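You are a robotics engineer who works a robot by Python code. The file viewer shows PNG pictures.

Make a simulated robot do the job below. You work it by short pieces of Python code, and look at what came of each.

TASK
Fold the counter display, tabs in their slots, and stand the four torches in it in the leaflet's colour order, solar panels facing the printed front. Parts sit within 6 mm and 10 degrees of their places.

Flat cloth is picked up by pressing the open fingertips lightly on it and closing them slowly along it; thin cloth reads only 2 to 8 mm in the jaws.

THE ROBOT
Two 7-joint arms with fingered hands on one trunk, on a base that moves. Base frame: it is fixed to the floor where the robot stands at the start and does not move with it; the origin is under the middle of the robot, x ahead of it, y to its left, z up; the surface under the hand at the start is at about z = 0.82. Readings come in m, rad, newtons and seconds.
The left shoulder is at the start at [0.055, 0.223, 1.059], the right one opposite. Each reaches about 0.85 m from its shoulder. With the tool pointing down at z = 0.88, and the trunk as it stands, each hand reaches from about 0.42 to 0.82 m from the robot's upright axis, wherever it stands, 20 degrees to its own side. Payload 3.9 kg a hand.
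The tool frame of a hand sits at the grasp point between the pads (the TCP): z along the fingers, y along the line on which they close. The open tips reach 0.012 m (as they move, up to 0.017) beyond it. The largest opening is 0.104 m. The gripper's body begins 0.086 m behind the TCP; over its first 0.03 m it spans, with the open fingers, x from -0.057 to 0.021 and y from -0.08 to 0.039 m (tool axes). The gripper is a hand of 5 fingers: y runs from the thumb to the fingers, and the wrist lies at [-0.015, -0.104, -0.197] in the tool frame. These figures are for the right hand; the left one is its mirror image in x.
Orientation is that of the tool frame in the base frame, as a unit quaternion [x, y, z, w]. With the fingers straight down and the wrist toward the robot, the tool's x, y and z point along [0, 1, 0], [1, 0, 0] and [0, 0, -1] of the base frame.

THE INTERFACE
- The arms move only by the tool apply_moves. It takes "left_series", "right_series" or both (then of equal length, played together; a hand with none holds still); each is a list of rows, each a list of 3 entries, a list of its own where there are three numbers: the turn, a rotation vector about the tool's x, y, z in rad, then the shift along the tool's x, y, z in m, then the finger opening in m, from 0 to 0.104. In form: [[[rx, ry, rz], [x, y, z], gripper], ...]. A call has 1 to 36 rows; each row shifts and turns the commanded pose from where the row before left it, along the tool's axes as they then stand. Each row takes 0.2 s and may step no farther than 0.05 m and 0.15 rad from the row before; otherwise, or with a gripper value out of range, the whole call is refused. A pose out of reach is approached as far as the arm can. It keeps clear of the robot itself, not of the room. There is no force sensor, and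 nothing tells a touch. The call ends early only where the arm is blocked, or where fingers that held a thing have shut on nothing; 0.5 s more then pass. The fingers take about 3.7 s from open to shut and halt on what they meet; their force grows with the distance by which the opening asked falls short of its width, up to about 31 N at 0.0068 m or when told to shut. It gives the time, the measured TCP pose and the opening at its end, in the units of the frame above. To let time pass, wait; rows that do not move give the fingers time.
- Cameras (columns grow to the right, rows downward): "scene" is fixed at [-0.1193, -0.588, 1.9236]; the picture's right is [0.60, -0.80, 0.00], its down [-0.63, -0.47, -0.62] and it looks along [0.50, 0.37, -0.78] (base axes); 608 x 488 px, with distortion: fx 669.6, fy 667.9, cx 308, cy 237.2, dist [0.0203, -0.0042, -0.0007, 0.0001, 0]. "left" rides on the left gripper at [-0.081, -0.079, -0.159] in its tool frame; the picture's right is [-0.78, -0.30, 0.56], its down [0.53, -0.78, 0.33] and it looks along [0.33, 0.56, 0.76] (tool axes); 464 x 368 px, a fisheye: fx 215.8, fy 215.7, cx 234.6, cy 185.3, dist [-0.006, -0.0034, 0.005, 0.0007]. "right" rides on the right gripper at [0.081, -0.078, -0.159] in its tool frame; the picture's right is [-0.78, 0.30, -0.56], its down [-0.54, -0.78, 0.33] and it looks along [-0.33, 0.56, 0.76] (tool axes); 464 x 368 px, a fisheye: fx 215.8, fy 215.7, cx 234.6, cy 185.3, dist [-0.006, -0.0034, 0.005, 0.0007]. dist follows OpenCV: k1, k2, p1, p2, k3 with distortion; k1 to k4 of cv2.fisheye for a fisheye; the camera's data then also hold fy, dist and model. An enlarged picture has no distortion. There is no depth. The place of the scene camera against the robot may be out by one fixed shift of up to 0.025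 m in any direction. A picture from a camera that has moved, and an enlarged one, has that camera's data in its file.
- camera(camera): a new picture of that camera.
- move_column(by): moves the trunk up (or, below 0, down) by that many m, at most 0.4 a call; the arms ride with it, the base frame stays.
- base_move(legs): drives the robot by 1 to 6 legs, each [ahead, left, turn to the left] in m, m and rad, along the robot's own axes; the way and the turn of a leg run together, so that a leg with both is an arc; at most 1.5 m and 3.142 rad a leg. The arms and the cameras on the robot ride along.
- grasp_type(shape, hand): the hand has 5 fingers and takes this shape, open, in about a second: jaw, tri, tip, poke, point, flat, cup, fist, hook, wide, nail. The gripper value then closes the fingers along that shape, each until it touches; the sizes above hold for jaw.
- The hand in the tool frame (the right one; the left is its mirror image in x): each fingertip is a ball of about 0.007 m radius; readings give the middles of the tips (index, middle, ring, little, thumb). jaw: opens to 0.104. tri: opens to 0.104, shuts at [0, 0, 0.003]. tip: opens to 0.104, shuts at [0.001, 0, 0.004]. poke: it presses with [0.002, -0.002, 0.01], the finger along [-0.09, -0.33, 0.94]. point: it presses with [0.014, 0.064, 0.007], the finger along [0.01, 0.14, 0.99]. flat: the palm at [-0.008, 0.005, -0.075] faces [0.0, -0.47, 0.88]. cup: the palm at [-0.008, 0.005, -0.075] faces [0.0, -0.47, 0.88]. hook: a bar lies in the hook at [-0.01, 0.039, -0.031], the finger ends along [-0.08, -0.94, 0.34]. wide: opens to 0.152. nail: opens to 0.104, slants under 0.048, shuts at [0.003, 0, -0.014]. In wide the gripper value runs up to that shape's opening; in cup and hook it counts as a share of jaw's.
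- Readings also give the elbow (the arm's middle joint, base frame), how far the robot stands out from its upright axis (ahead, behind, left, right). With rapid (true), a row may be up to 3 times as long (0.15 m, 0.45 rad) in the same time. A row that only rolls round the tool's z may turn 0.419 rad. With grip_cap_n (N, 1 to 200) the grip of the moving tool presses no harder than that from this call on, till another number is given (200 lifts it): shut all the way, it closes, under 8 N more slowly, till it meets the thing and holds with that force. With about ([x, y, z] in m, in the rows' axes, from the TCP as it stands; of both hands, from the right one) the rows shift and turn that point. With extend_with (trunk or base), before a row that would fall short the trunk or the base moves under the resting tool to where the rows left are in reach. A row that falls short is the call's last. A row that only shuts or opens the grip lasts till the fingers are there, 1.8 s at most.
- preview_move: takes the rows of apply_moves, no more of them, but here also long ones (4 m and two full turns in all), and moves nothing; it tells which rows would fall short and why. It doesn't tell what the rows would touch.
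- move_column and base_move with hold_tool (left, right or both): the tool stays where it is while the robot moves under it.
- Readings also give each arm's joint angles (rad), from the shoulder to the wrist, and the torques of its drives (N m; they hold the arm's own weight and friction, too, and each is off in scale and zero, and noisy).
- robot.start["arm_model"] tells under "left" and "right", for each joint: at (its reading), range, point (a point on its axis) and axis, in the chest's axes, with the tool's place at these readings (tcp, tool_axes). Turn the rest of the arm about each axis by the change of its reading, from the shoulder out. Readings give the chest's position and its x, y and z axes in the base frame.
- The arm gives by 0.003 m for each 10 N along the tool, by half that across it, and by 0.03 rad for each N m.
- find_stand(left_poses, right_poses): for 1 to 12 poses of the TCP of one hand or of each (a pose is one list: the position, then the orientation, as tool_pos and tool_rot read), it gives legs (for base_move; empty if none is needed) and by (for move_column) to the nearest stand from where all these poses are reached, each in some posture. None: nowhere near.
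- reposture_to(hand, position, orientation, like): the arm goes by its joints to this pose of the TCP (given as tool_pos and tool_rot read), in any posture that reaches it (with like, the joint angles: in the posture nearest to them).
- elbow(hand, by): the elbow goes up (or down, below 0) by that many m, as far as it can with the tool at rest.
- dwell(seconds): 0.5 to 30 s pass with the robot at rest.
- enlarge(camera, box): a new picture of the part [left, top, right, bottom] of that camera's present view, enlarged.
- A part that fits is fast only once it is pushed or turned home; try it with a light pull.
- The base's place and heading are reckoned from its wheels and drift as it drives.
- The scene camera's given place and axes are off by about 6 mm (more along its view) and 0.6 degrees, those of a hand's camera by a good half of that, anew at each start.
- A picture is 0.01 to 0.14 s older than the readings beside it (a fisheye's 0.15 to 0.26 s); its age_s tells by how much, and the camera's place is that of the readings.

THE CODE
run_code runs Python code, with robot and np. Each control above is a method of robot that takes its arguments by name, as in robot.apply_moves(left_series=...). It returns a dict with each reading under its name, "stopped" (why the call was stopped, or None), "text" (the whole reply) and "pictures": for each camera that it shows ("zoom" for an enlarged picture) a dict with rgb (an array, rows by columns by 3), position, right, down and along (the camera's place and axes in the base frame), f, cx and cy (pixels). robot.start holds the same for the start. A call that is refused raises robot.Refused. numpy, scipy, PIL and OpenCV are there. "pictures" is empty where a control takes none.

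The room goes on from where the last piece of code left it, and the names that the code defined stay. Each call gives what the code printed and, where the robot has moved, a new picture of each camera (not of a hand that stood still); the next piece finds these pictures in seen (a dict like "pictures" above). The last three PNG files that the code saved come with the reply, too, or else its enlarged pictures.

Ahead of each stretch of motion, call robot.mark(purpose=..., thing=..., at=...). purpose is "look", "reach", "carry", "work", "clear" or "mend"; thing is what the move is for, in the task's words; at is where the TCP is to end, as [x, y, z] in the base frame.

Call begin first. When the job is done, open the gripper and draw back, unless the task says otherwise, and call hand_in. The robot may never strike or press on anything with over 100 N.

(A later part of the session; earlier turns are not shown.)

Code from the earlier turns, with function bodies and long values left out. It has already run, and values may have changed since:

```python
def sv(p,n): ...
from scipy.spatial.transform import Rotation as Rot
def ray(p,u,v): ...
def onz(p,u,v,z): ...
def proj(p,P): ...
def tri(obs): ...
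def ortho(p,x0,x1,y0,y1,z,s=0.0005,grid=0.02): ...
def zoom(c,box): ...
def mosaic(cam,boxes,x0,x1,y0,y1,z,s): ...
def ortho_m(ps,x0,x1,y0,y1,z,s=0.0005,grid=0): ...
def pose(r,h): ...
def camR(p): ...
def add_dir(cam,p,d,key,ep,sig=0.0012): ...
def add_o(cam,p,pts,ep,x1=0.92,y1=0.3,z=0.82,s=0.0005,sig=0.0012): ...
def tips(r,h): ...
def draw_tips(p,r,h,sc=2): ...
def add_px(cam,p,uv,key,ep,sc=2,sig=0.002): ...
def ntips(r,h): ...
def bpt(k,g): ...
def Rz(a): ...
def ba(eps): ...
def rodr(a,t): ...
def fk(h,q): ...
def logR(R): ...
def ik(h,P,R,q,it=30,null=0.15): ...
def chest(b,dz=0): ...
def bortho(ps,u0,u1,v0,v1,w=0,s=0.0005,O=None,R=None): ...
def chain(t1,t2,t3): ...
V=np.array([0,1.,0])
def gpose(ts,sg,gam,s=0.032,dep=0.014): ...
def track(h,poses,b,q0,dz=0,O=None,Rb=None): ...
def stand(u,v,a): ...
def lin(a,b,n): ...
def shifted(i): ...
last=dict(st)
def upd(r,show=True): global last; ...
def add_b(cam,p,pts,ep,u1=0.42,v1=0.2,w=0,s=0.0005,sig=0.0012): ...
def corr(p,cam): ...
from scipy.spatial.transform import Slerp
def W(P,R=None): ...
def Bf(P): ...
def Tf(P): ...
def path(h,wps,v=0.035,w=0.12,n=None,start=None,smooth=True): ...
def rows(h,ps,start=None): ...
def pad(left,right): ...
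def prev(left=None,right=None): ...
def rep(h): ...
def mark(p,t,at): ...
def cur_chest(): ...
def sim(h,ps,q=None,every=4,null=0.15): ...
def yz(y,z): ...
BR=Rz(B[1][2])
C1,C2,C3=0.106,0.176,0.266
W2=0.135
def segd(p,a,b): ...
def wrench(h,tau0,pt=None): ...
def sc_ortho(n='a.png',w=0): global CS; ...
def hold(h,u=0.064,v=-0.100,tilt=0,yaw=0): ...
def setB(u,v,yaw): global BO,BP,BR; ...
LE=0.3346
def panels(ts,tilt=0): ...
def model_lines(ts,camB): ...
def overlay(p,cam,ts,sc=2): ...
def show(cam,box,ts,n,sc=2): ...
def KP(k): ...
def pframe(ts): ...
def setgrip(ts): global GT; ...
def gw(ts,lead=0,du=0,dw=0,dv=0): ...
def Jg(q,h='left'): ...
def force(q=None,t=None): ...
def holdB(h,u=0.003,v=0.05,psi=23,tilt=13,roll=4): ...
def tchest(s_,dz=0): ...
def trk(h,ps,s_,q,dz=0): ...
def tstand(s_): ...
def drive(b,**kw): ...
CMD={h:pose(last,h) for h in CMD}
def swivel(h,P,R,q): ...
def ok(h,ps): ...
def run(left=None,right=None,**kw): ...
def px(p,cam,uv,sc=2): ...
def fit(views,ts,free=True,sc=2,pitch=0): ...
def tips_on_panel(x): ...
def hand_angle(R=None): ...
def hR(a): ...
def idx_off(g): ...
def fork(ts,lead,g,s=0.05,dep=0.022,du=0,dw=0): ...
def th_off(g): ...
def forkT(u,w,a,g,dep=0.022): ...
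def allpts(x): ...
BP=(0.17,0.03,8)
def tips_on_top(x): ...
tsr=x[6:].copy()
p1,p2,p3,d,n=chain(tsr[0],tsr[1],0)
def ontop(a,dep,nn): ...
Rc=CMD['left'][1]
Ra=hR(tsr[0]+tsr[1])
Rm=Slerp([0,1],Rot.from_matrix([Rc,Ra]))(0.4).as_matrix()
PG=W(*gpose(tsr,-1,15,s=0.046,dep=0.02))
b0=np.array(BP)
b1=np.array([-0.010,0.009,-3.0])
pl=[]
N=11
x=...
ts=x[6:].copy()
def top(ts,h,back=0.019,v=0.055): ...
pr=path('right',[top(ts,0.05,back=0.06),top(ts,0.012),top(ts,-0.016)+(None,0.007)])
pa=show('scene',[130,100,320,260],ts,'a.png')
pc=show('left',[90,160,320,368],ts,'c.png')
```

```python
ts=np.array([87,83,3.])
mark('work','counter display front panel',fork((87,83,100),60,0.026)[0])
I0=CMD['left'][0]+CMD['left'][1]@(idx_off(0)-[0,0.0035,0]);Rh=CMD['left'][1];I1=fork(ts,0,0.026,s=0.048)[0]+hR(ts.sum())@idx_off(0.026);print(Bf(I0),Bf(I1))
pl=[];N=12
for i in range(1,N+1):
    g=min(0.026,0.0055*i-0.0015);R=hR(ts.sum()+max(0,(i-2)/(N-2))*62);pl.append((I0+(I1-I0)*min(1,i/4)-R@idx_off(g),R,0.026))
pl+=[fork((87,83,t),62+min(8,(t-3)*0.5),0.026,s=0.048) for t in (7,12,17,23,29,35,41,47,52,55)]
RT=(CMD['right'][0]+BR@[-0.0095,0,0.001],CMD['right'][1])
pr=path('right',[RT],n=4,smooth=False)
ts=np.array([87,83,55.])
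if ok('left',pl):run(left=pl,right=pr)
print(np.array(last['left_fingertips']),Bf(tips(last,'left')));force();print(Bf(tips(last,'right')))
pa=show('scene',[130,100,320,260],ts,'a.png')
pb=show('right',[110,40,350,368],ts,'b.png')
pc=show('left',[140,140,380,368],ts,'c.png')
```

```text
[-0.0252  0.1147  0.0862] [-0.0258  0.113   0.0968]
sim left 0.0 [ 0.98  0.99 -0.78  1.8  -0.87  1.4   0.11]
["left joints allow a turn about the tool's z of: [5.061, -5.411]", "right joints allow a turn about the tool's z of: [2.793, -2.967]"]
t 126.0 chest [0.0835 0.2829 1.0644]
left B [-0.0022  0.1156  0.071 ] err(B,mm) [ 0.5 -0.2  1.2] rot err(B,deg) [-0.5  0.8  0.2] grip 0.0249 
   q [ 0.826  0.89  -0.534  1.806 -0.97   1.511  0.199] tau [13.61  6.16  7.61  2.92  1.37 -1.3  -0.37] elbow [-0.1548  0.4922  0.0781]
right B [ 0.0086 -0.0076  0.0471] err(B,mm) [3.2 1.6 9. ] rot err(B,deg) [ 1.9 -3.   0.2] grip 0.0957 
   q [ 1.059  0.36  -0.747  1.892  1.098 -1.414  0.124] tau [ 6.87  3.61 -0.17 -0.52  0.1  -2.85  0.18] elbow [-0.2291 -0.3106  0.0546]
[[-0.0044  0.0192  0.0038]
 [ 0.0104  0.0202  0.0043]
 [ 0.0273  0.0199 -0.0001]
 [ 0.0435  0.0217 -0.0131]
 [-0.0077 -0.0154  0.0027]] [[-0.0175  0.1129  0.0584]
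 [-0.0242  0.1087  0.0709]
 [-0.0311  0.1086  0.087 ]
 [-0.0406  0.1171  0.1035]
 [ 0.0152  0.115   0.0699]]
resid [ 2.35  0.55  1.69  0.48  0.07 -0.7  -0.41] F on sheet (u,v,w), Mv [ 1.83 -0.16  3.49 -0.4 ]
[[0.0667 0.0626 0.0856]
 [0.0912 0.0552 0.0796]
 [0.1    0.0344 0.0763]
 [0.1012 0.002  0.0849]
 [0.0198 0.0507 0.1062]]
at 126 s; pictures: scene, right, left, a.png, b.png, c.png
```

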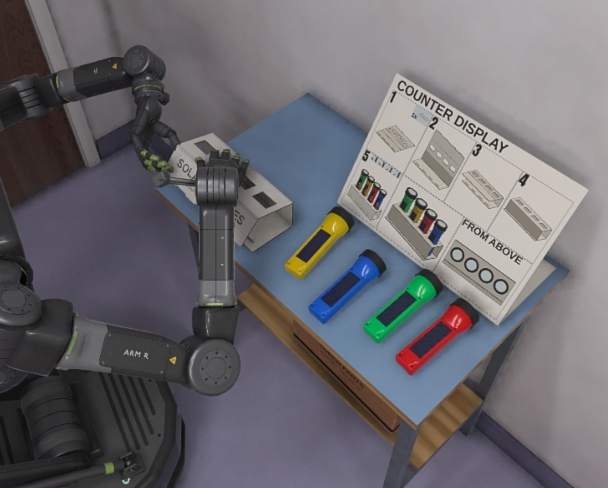

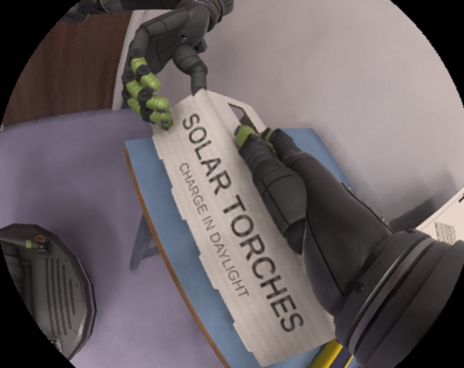

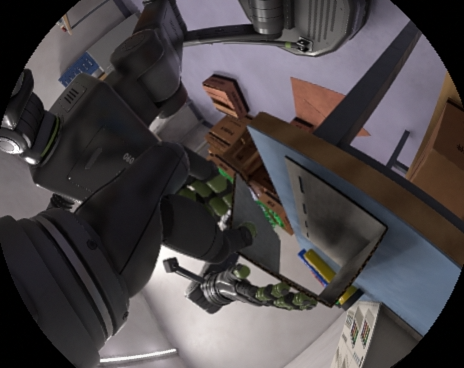

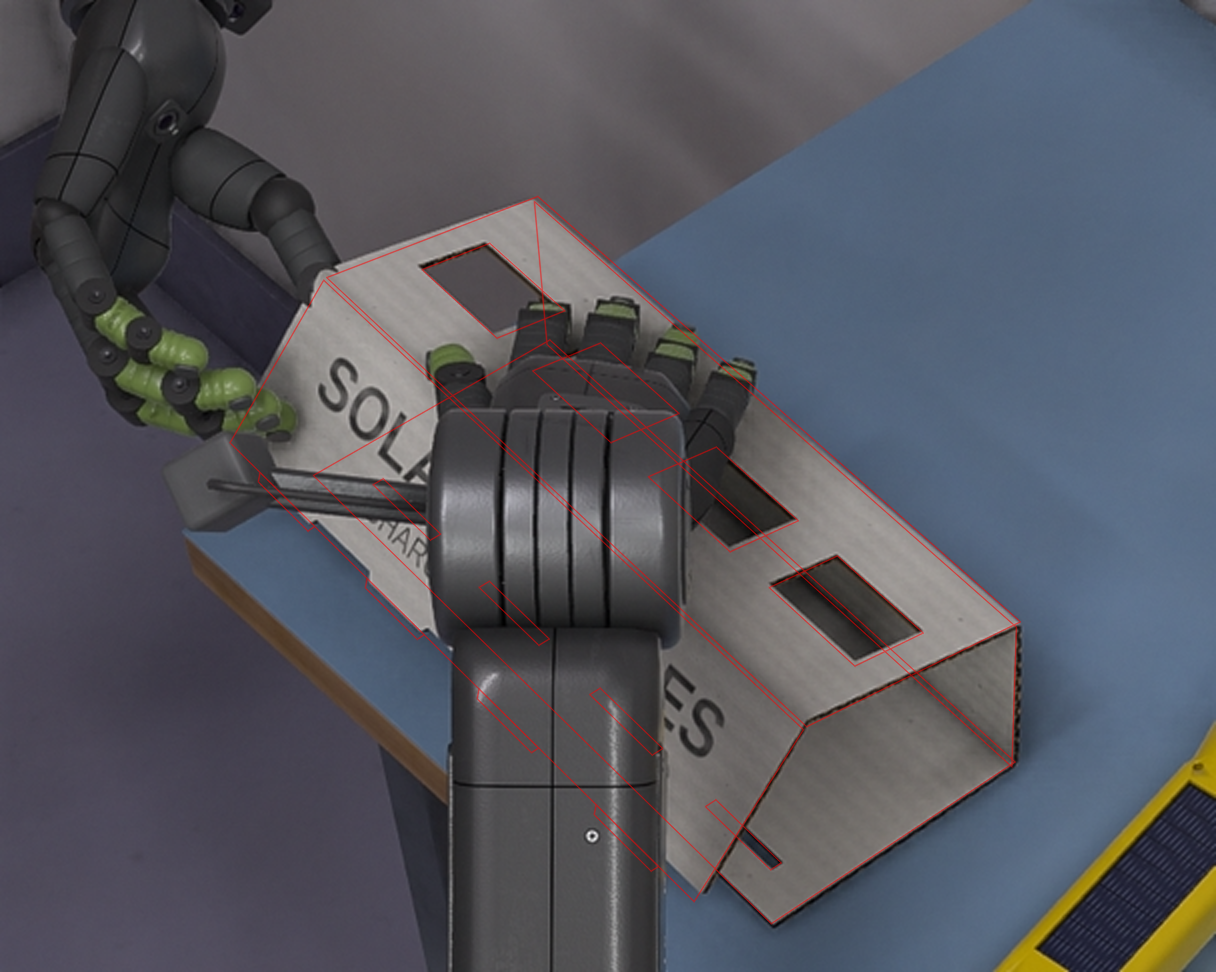

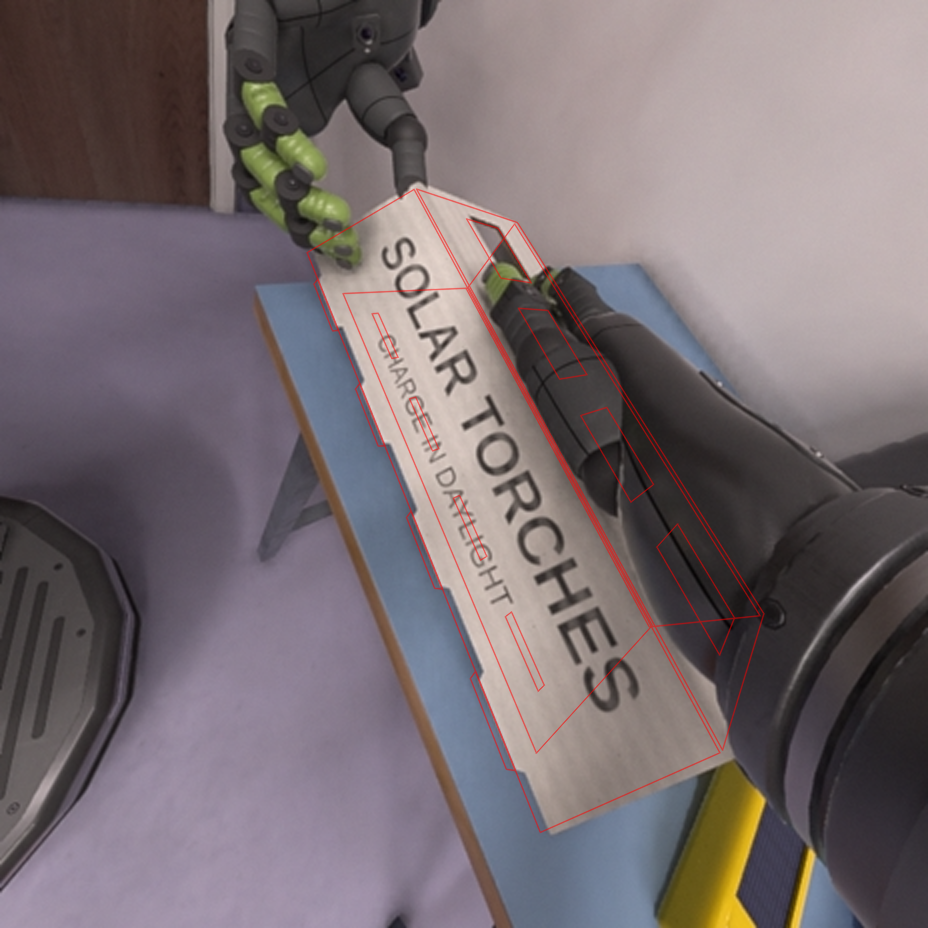

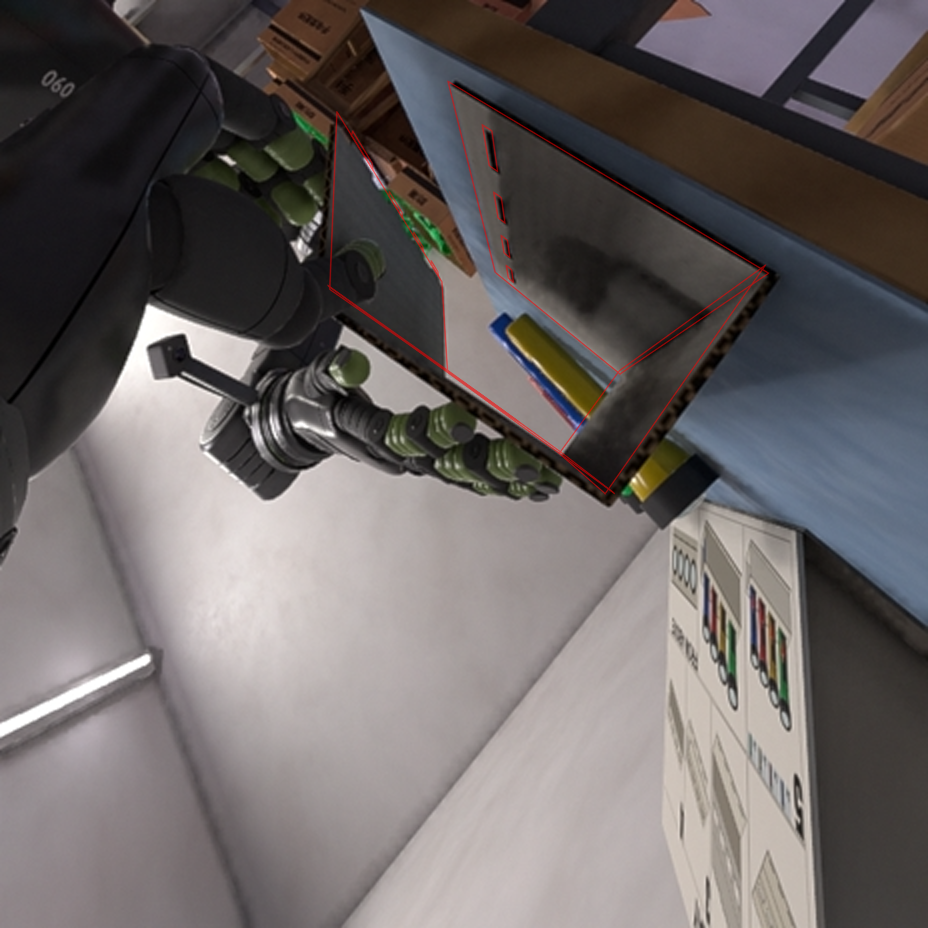

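```python
pl=[fork((87,83,t),a-170-t,0.026,s=0.048) for t,a in ((58,297),(64,300),(71,303),(78,305),(85,305),(92,304),(99,302),(106,299),(111,297),(114,296))]
ts=np.array([87,83,114.])
if ok('left',pl):run(left=pl)
print(np.array(last['left_fingertips']),Bf(tips(last,'left')));force();print(Bf(tips(last,'right')))
pa=show('scene',[220,180,310,260],ts,'a.png')
pb=show('right',[110,40,350,368],ts,'b.png')
pc=show('left',[200,130,410,330],ts,'c.png')
```

```text
sim left 0.0 [ 1.02  0.9  -0.79  1.61 -0.92  1.48  0.03]
["left joints allow a turn about the tool's z of: [5.061, -5.76]"]
t 128.5 chest [0.084  0.2816 1.0651]
left B [0.0385 0.1153 0.0509] err(B,mm) [-2.2 -0.5  0.1] rot err(B,deg) [ 0.1 -0.   0.1] grip 0.0236 
   q [ 0.89   0.819 -0.576  1.627 -1.028  1.58   0.094] tau [15.16  5.6   8.69  2.5   1.22 -2.44 -0.36] elbow [-0.1384  0.472   0.0766]
[[-0.0073  0.0237  0.005 ]
 [ 0.0115  0.0179  0.0042]
 [ 0.027   0.0126  0.0002]
 [ 0.0427  0.0137 -0.0132]
 [-0.0032 -0.0158  0.0019]] [[0.0209 0.1123 0.033 ]
 [0.0181 0.1082 0.0521]
 [0.0158 0.108  0.0688]
 [0.0066 0.1169 0.085 ]
 [0.0543 0.1143 0.0546]]
resid [ 2.59  0.48  2.7  -0.33 -0.12 -1.93 -0.39] F on sheet (u,v,w), Mv [ 6.71 -3.2   4.   -0.31]
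[[ 0.0704  0.0602  0.0832]
 [ 0.097   0.0498  0.0757]
 [ 0.1027  0.0312  0.0754]
 [ 0.103  -0.0021  0.0821]
 [ 0.023   0.0486  0.1041]]
at 129 s; pictures: scene, right, left, a.png, b.png, c.png
```

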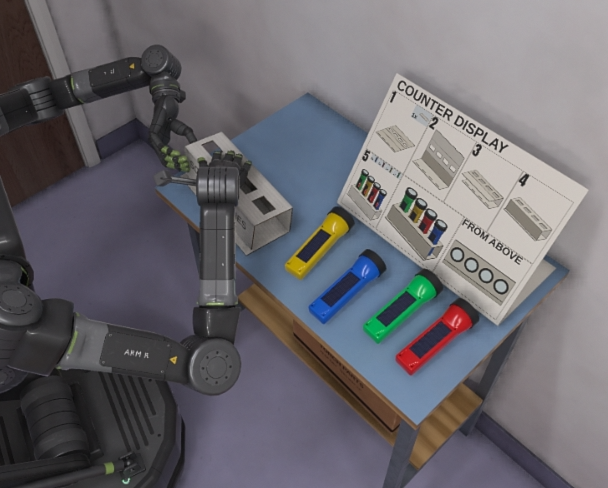

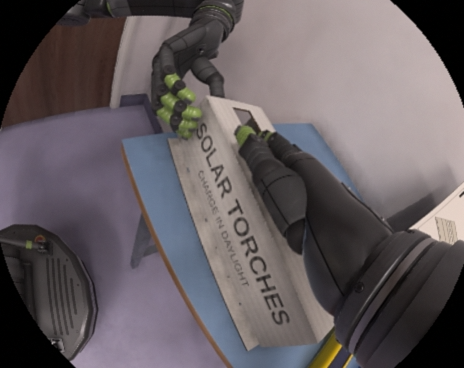

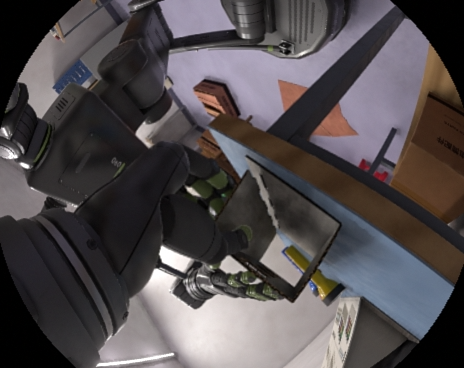

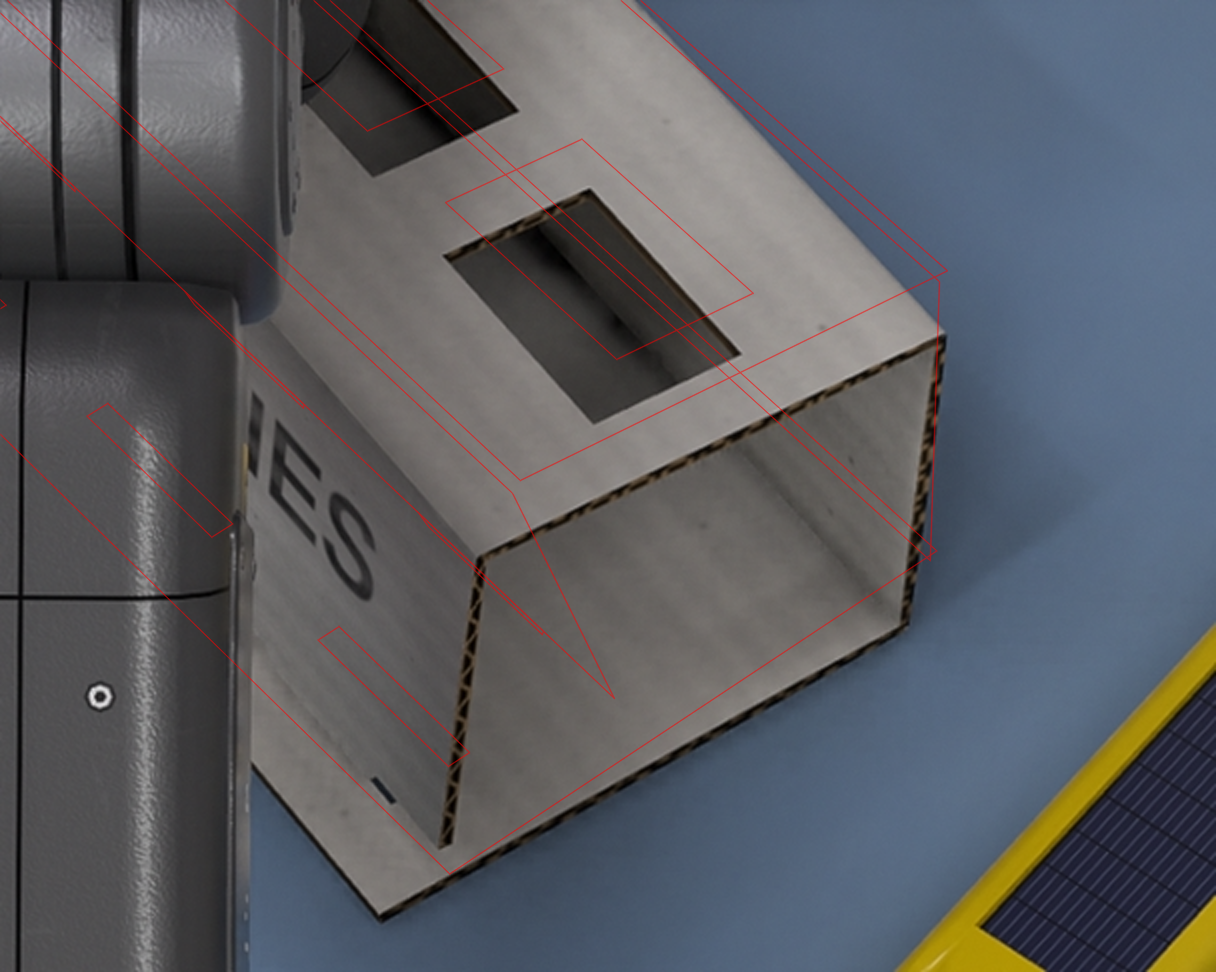

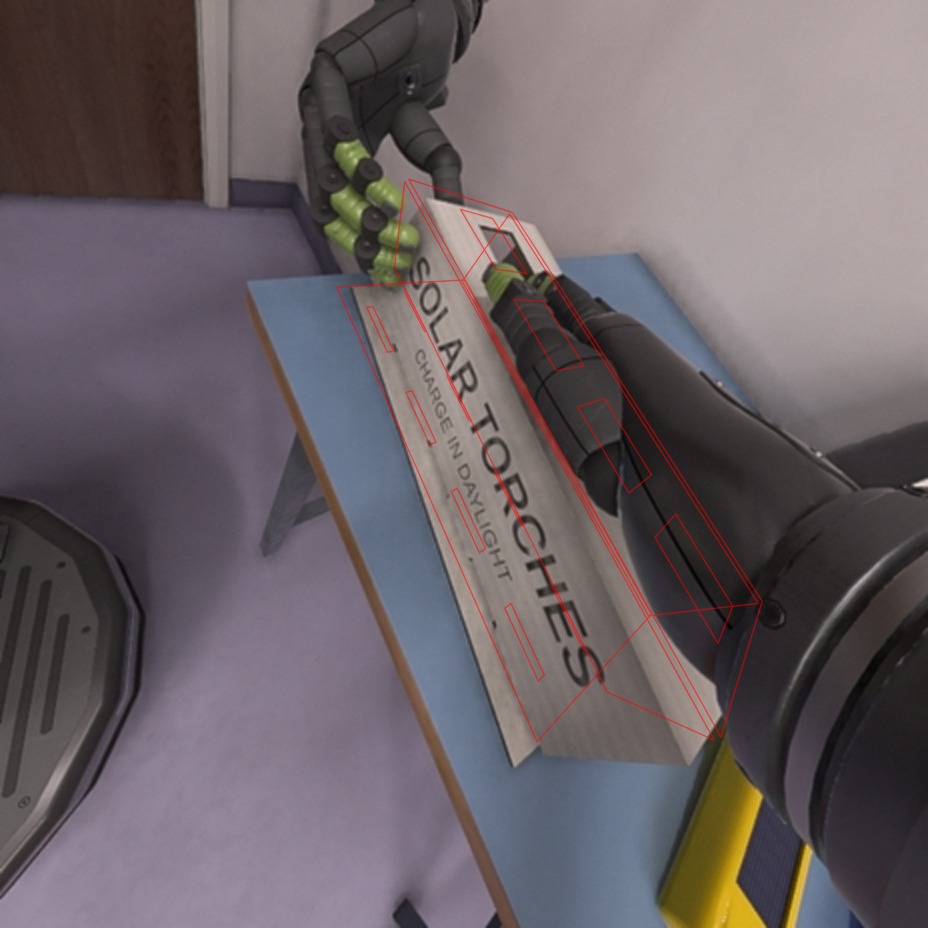

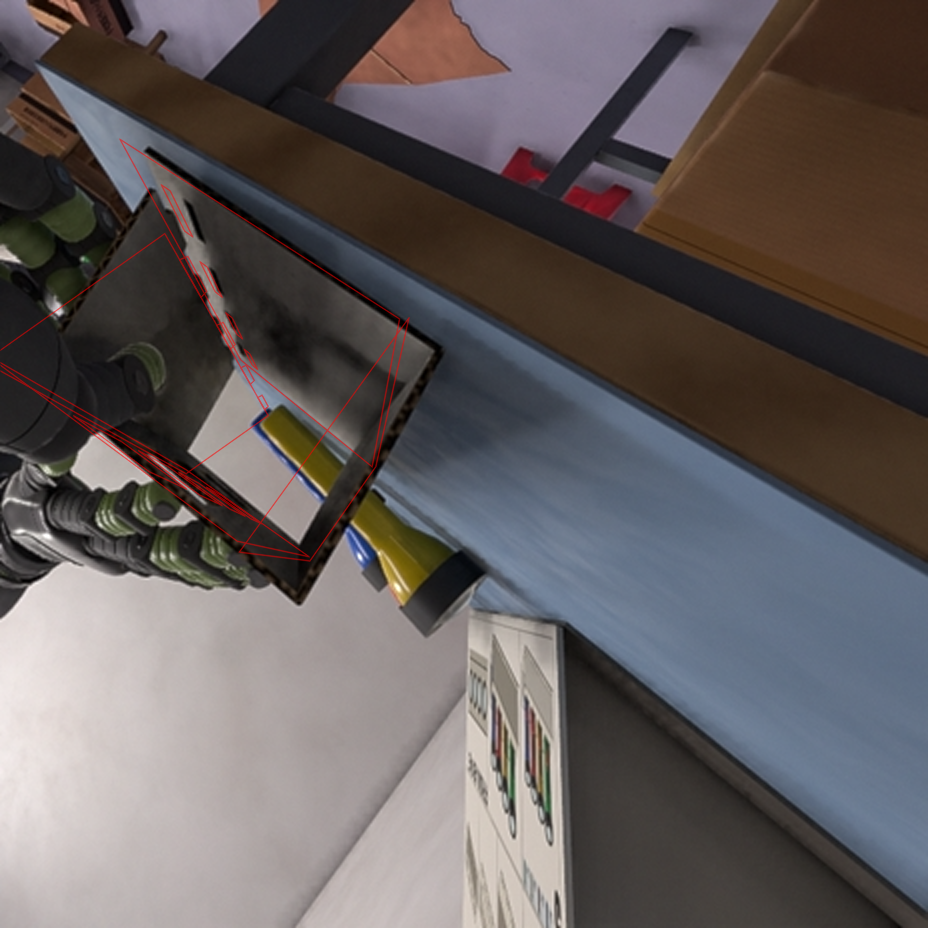

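```python
x=fit([(pa,'scene',{'NR':(379,914),(C1,-W2,0):(905,625),(C2,-W2,0):(941,341),(C3,-W2,0):(481,559),(LE,-W2,0):(446,847),'h0':(592,306)}),
 (pb,'right',{'NR':(513,766),'NL':(354,289),(C3,W2,0):(428,201),(C3,-W2,0):(689,764)}),
 (pc,'left',{(0,W2,0):(148,150),(C1,W2,0):(440,351),(C2,W2,0):(299,599),(LE,W2,0):(151,190)})],(80,93,87),free=False)
tips_on_panel(x);setB(x[0],x[1],x[5]);ts=x[6:].copy();print('tab tip',panels(ts)(LE+0.003,0,0)[0],chain(*ts)[1:3]);print(Bf(tips(last,'right')),Bf(tips(last,'left')))
pa=show('scene',[232,215,282,257],ts,'a.png')
pb=show('right',[215,230,290,325],ts,'b.png')
pc=show('left',[220,150,295,230],ts,'c.png')
```

```text
uvw [-0.0227  0.009  -0.    ] roll,pitch,yaw [-0.01  0.   -8.16] angles [82.8 92.  84.8] rms 0.57
s,depth,n (mm)
 [[ 44.8  20.7  -5.5]
 [ 26.5  25.  -11.3]
 [ 10.5  25.4 -16.5]
 [ -3.7  17.5 -29.3]
 [ 17.6  15.6  23.1]
 [ 24.1  16.1   8.3]]
tab tip [0.0122 0.     0.0057] (array([0.1148, 0.    , 0.0679]), array([0.0252, 0.    , 0.0761]))
[[0.0658 0.0671 0.0832]
 [0.0933 0.0592 0.0757]
 [0.1007 0.0413 0.0754]
 [0.1042 0.0081 0.0821]
 [0.0198 0.0511 0.1041]] [[ 0.0117  0.1143  0.033 ]
 [ 0.0092  0.11    0.0521]
 [ 0.007   0.1096  0.0688]
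 [-0.0029  0.1175  0.085 ]
 [ 0.0448  0.1194  0.0546]]
at 129 s; pictures: a.png, b.png, c.png
```

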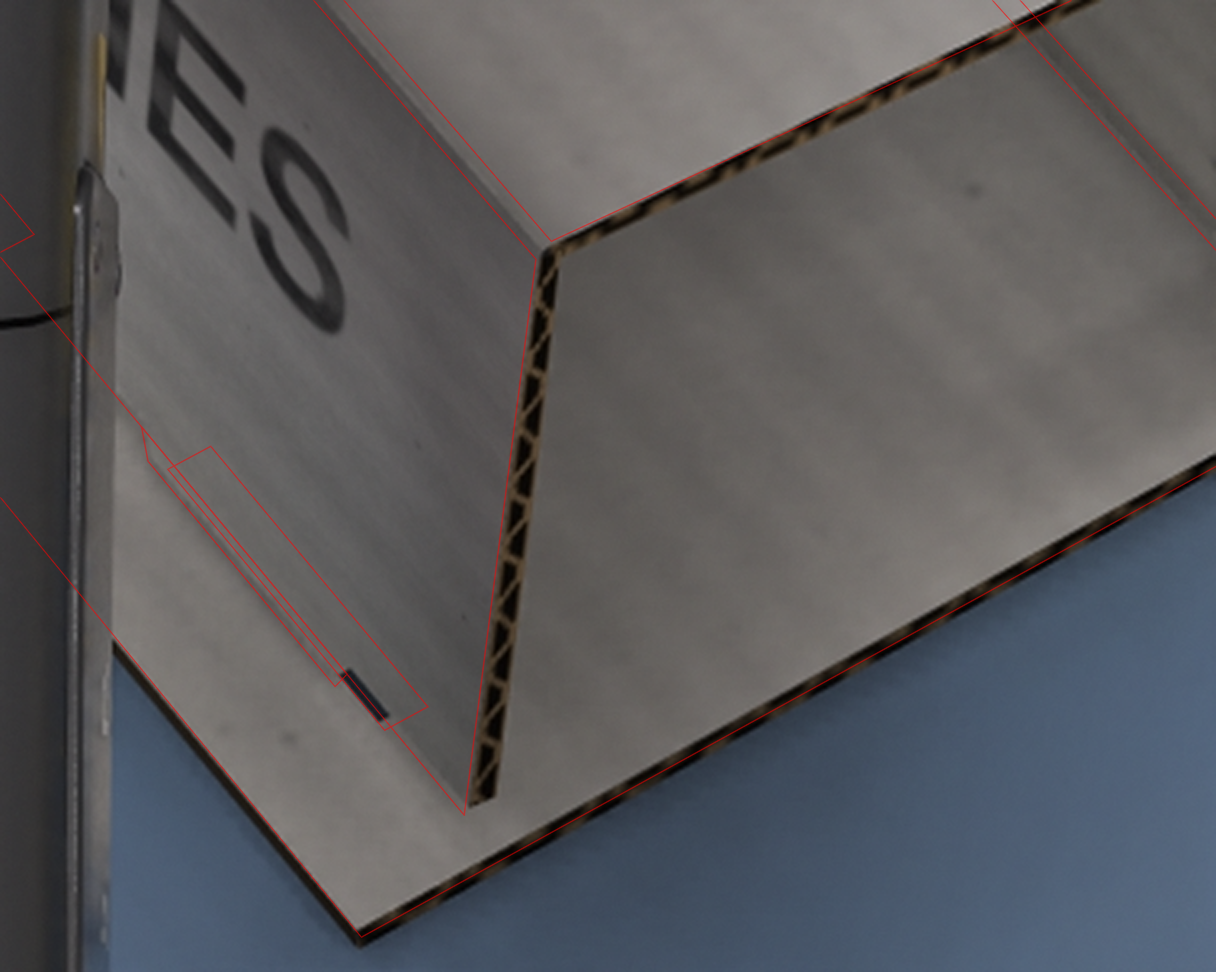

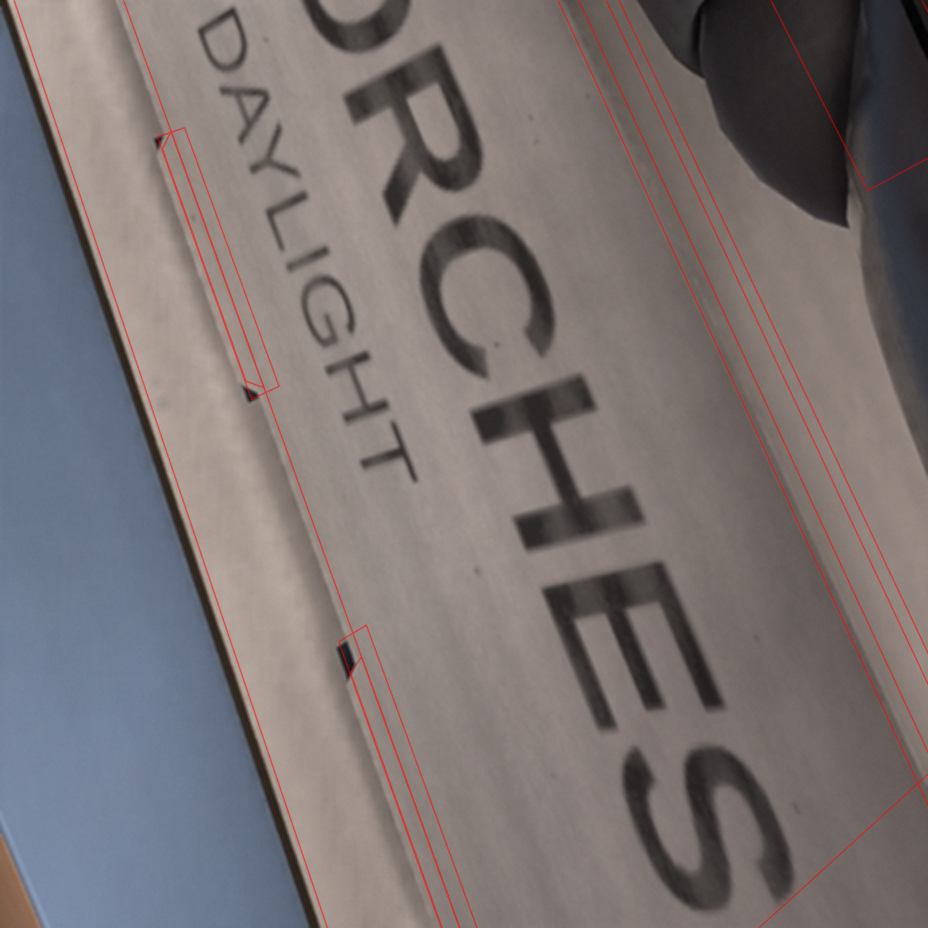

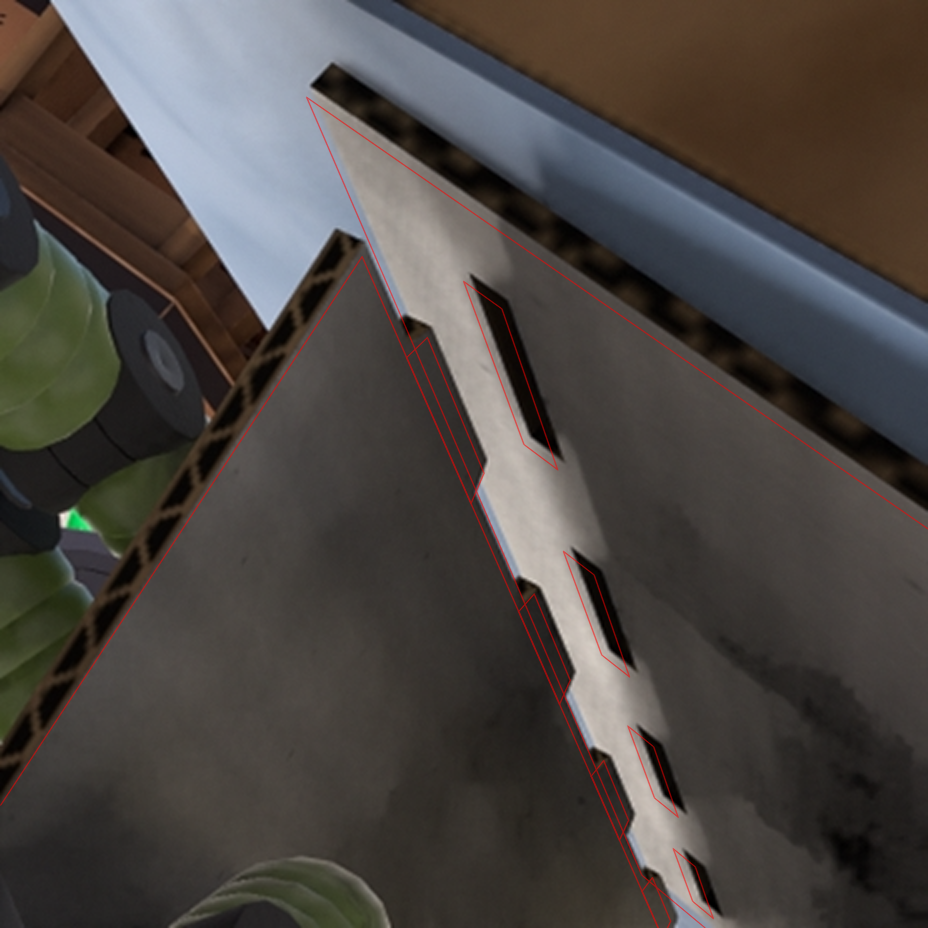

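```python
def about(PR,c,deg):
    Q=rodr(BR@V,-np.radians(deg));return c+Q@(PR[0]-c),Q@PR[1]
Ic=tips(last,'left')[0]
P1,R1=about(CMD['left'],Ic,6)
mark('work','tabs into their slots',P1+[0,0,-0.009])
pl=path('left',[(P1,R1,0.0)],n=3);pl+=[pl[-1]]*9
pr=path('right',[(CMD['right'][0]+BR@[-0.004,0,0],CMD['right'][1])],n=10,smooth=False)
run(left=pl,right=pr)
def look():
    global pa,pb,pc
    print(np.array(last['left_fingertips']),Bf(tips(last,'left')));force();print(Bf(tips(last,'right')))
    pa=show('scene',[225,185,305,257],ts,'a.png')
    pb=show('left',[215,140,365,315],ts,'b.png')
    pc=show('left',[220,150,295,230],ts,'c.png')
look()
```

```text
["left joints allow a turn about the tool's z of: [4.887, -6.283]", "right joints allow a turn about the tool's z of: [2.793, -2.967]"]
t 131.5 chest [0.0827 0.2829 1.066 ]
left B [0.0262 0.1201 0.0542] err(B,mm) [-3.   0.4  1.5] rot err(B,deg) [-0.1  0.3 -0.4] grip 0.007 
   q [ 0.874  0.84  -0.559  1.682 -1.063  1.545  0.044] tau [13.48  5.62  7.65  1.1   0.36 -2.36 -0.12] elbow [-0.1857  0.4637  0.0795]
right B [ 0.0076 -0.0083  0.0458] err(B,mm) [ 3.9 -0.1  7.7] rot err(B,deg) [ 1.6 -2.1 -0.4] grip 0.0957 
   q [ 1.056  0.365 -0.749  1.902  1.094 -1.428  0.145] tau [ 7.43  1.92  0.28  1.91  1.14 -2.19 -0.05] elbow [-0.1972 -0.3291  0.0536]
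[[-0.0056  0.0144  0.0048]
 [ 0.0111  0.0095  0.003 ]
 [ 0.0273  0.0049 -0.0002]
 [ 0.0428  0.0071 -0.0128]
 [-0.0061 -0.0002 -0.002 ]] [[ 0.0177  0.116   0.041 ]
 [ 0.0134  0.1132  0.0578]
 [ 0.0088  0.1119  0.0742]
 [-0.0033  0.1192  0.0885]
 [ 0.0288  0.1238  0.0497]]
resid [ 1.22  0.36  1.63 -1.63 -0.94 -1.79 -0.15] F on sheet (u,v,w), Mv [ 7.97 -3.25  0.18 -0.19]
[[0.0605 0.0677 0.0833]
 [0.0847 0.062  0.0752]
 [0.0956 0.0423 0.0755]
 [0.0995 0.0092 0.0822]
 [0.0147 0.0512 0.1044]]
at 131 s; pictures: scene, right, left, a.png, b.png, c.png
```

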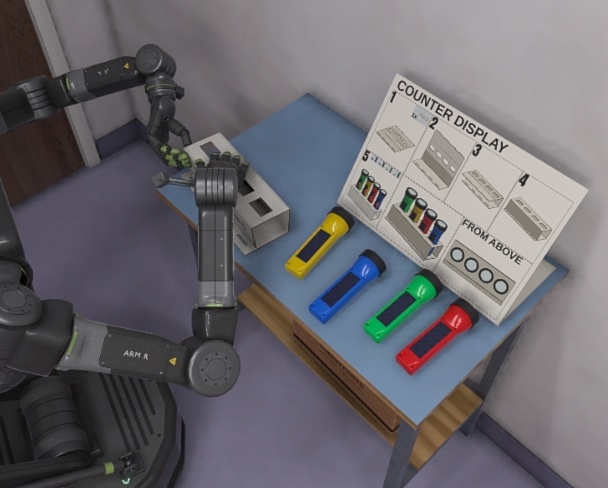

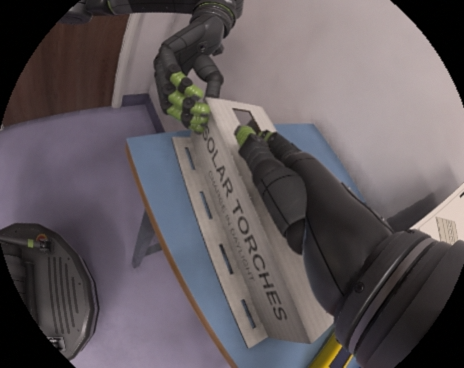

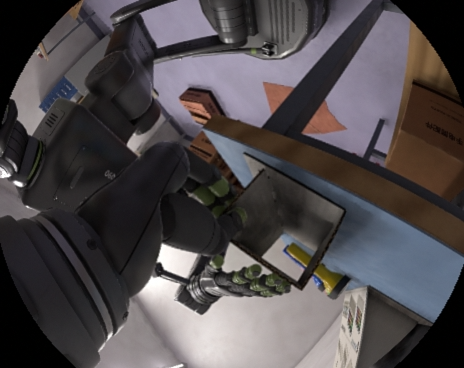

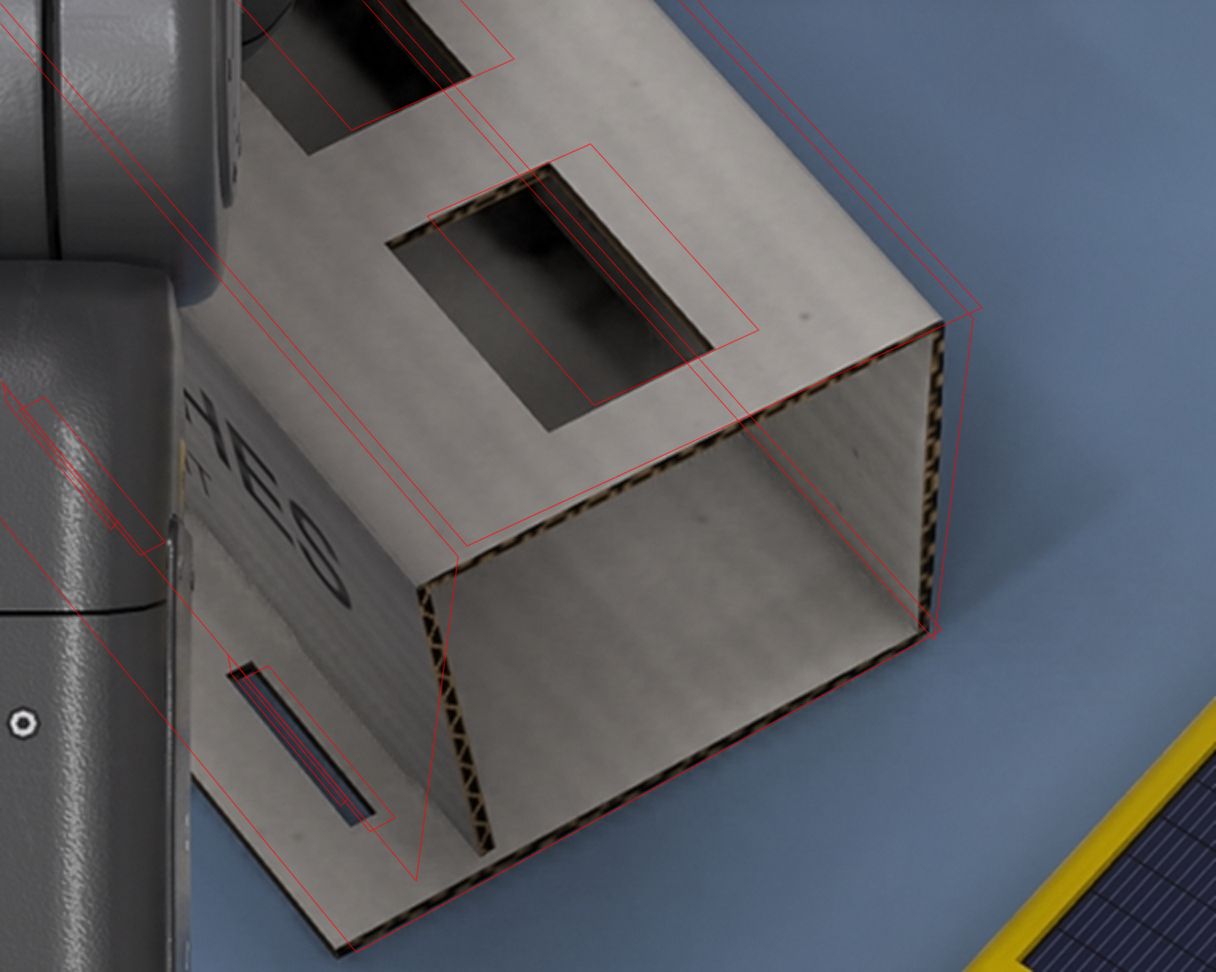

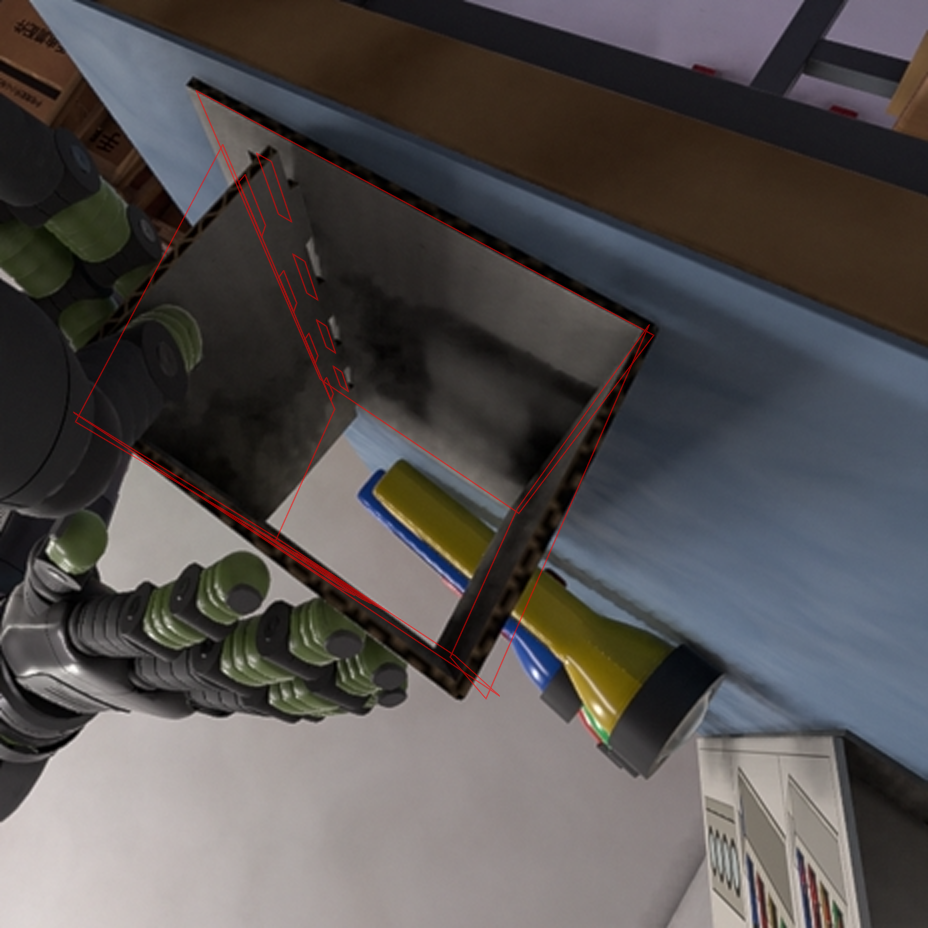

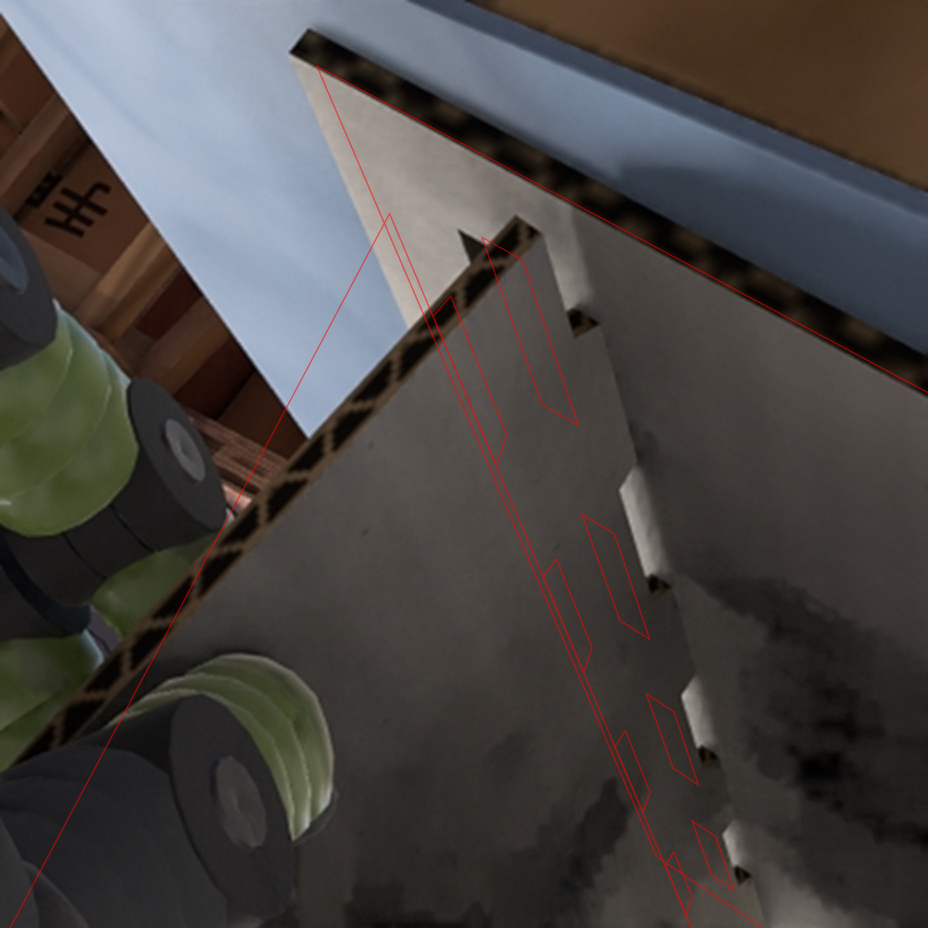

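```python
x=fit([(pa,'scene',{'NR':(337,950),(C1,-W2,0):(924,633),(C2,-W2,0):(938,329),(C3,-W2,0):(424,589),(LE,-W2,0):(487,851),'h0':(549,296),'s0':(301,744)}),
 (pb,'left',{(C1,W2,0):(654,329),(C2,W2,0):(459,689)}),(pc,'left',{(0,W2,0):(300,41),(LE,W2,0):(529,223)})],(87,89,104),free=False)
tips_on_panel(x);setB(x[0],x[1],x[5]);ts=x[6:].copy();tt=panels(ts)(LE+0.003,0,0)[0];print('tab tip',tt)
Ic=tips(last,'left')[[0,4]].mean(0);base_l=CMD['left']
def lm(du,dw,deg):
    P,R=about(base_l,Ic,deg);return (P+BR@[du,0,dw],R,0.0)
h=tt[2]
pl=[lm(-0.001,-0.4*h,-1),lm(-0.002,-h,-2),lm(-0.003,-h-0.003,-3),lm(-0.004,-h-0.005,-5)]+[lm(-0.004-0.001*i,-h-0.005-0.0003*i,-5-2*i) for i in range(1,7)]
pr=path('right',[(CMD['right'][0]+BR@[-0.001,0,0],CMD['right'][1])],n=10,smooth=False)
run(left=pl,right=pr);ts=np.array([90,90,90.]);look()
```

```text
uvw [-0.0239  0.011   0.    ] roll,pitch,yaw [ 0.01 -0.   -8.4 ] angles [86.5 91.2 97.6] rms 0.44
s,depth,n (mm)
 [[ 30.7  20.7  -4.5]
 [ 13.6  23.5  -7.2]
 [ -3.2  24.8 -10.3]
 [-18.5  17.5 -21. ]
 [ 23.1  12.8   7.4]
 [ 18.3  16.6   5.2]]
tab tip [0.0269 0.     0.0007]
["left joints allow a turn about the tool's z of: [5.236, -5.585]", "right joints allow a turn about the tool's z of: [2.793, -2.967]"]
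t 134.0 chest [0.0826 0.2829 1.0661]
left B [0.0235 0.1199 0.0482] err(B,mm) [1.4 1.9 5. ] rot err(B,deg) [-0.4 -0.4  0.1] grip 0.0061 
   q [ 0.906  0.796 -0.602  1.555 -0.941  1.632  0.195] tau [ 9.23  3.63  3.42  3.17  0.53 -0.24  0.18] elbow [-0.1762  0.4496  0.0745]
right B [ 0.0063 -0.0097  0.0459] err(B,mm) [2.  0.2 7.8] rot err(B,deg) [ 1.9 -2.3 -0.1] grip 0.0957 
   q [ 1.051  0.368 -0.749  1.913  1.094 -1.424  0.143] tau [ 8.    1.18  0.35  0.4   0.37 -1.59  0.06] elbow [-0.1986 -0.3331  0.0531]
[[-0.0056  0.0105  0.004 ]
 [ 0.0093  0.0089  0.0031]
 [ 0.028   0.0076  0.0006]
 [ 0.0428  0.0071 -0.0128]
 [-0.0001 -0.0025 -0.0009]] [[0.0153 0.1168 0.0392]
 [0.0133 0.1134 0.0537]
 [0.0099 0.1104 0.072 ]
 [0.0048 0.1189 0.0894]
 [0.0257 0.1211 0.049 ]]
resid [-3.67 -1.35 -2.51  0.23 -0.86  0.17  0.14] F on sheet (u,v,w), Mv [-1.65 -4.24 -6.43 -0.  ]
[[0.0582 0.0666 0.0838]
 [0.0809 0.0609 0.0768]
 [0.0944 0.0412 0.0768]
 [0.0979 0.0086 0.0827]
 [0.0126 0.0496 0.1047]]
at 134 s; pictures: scene, left, a.png, b.png, c.png
```

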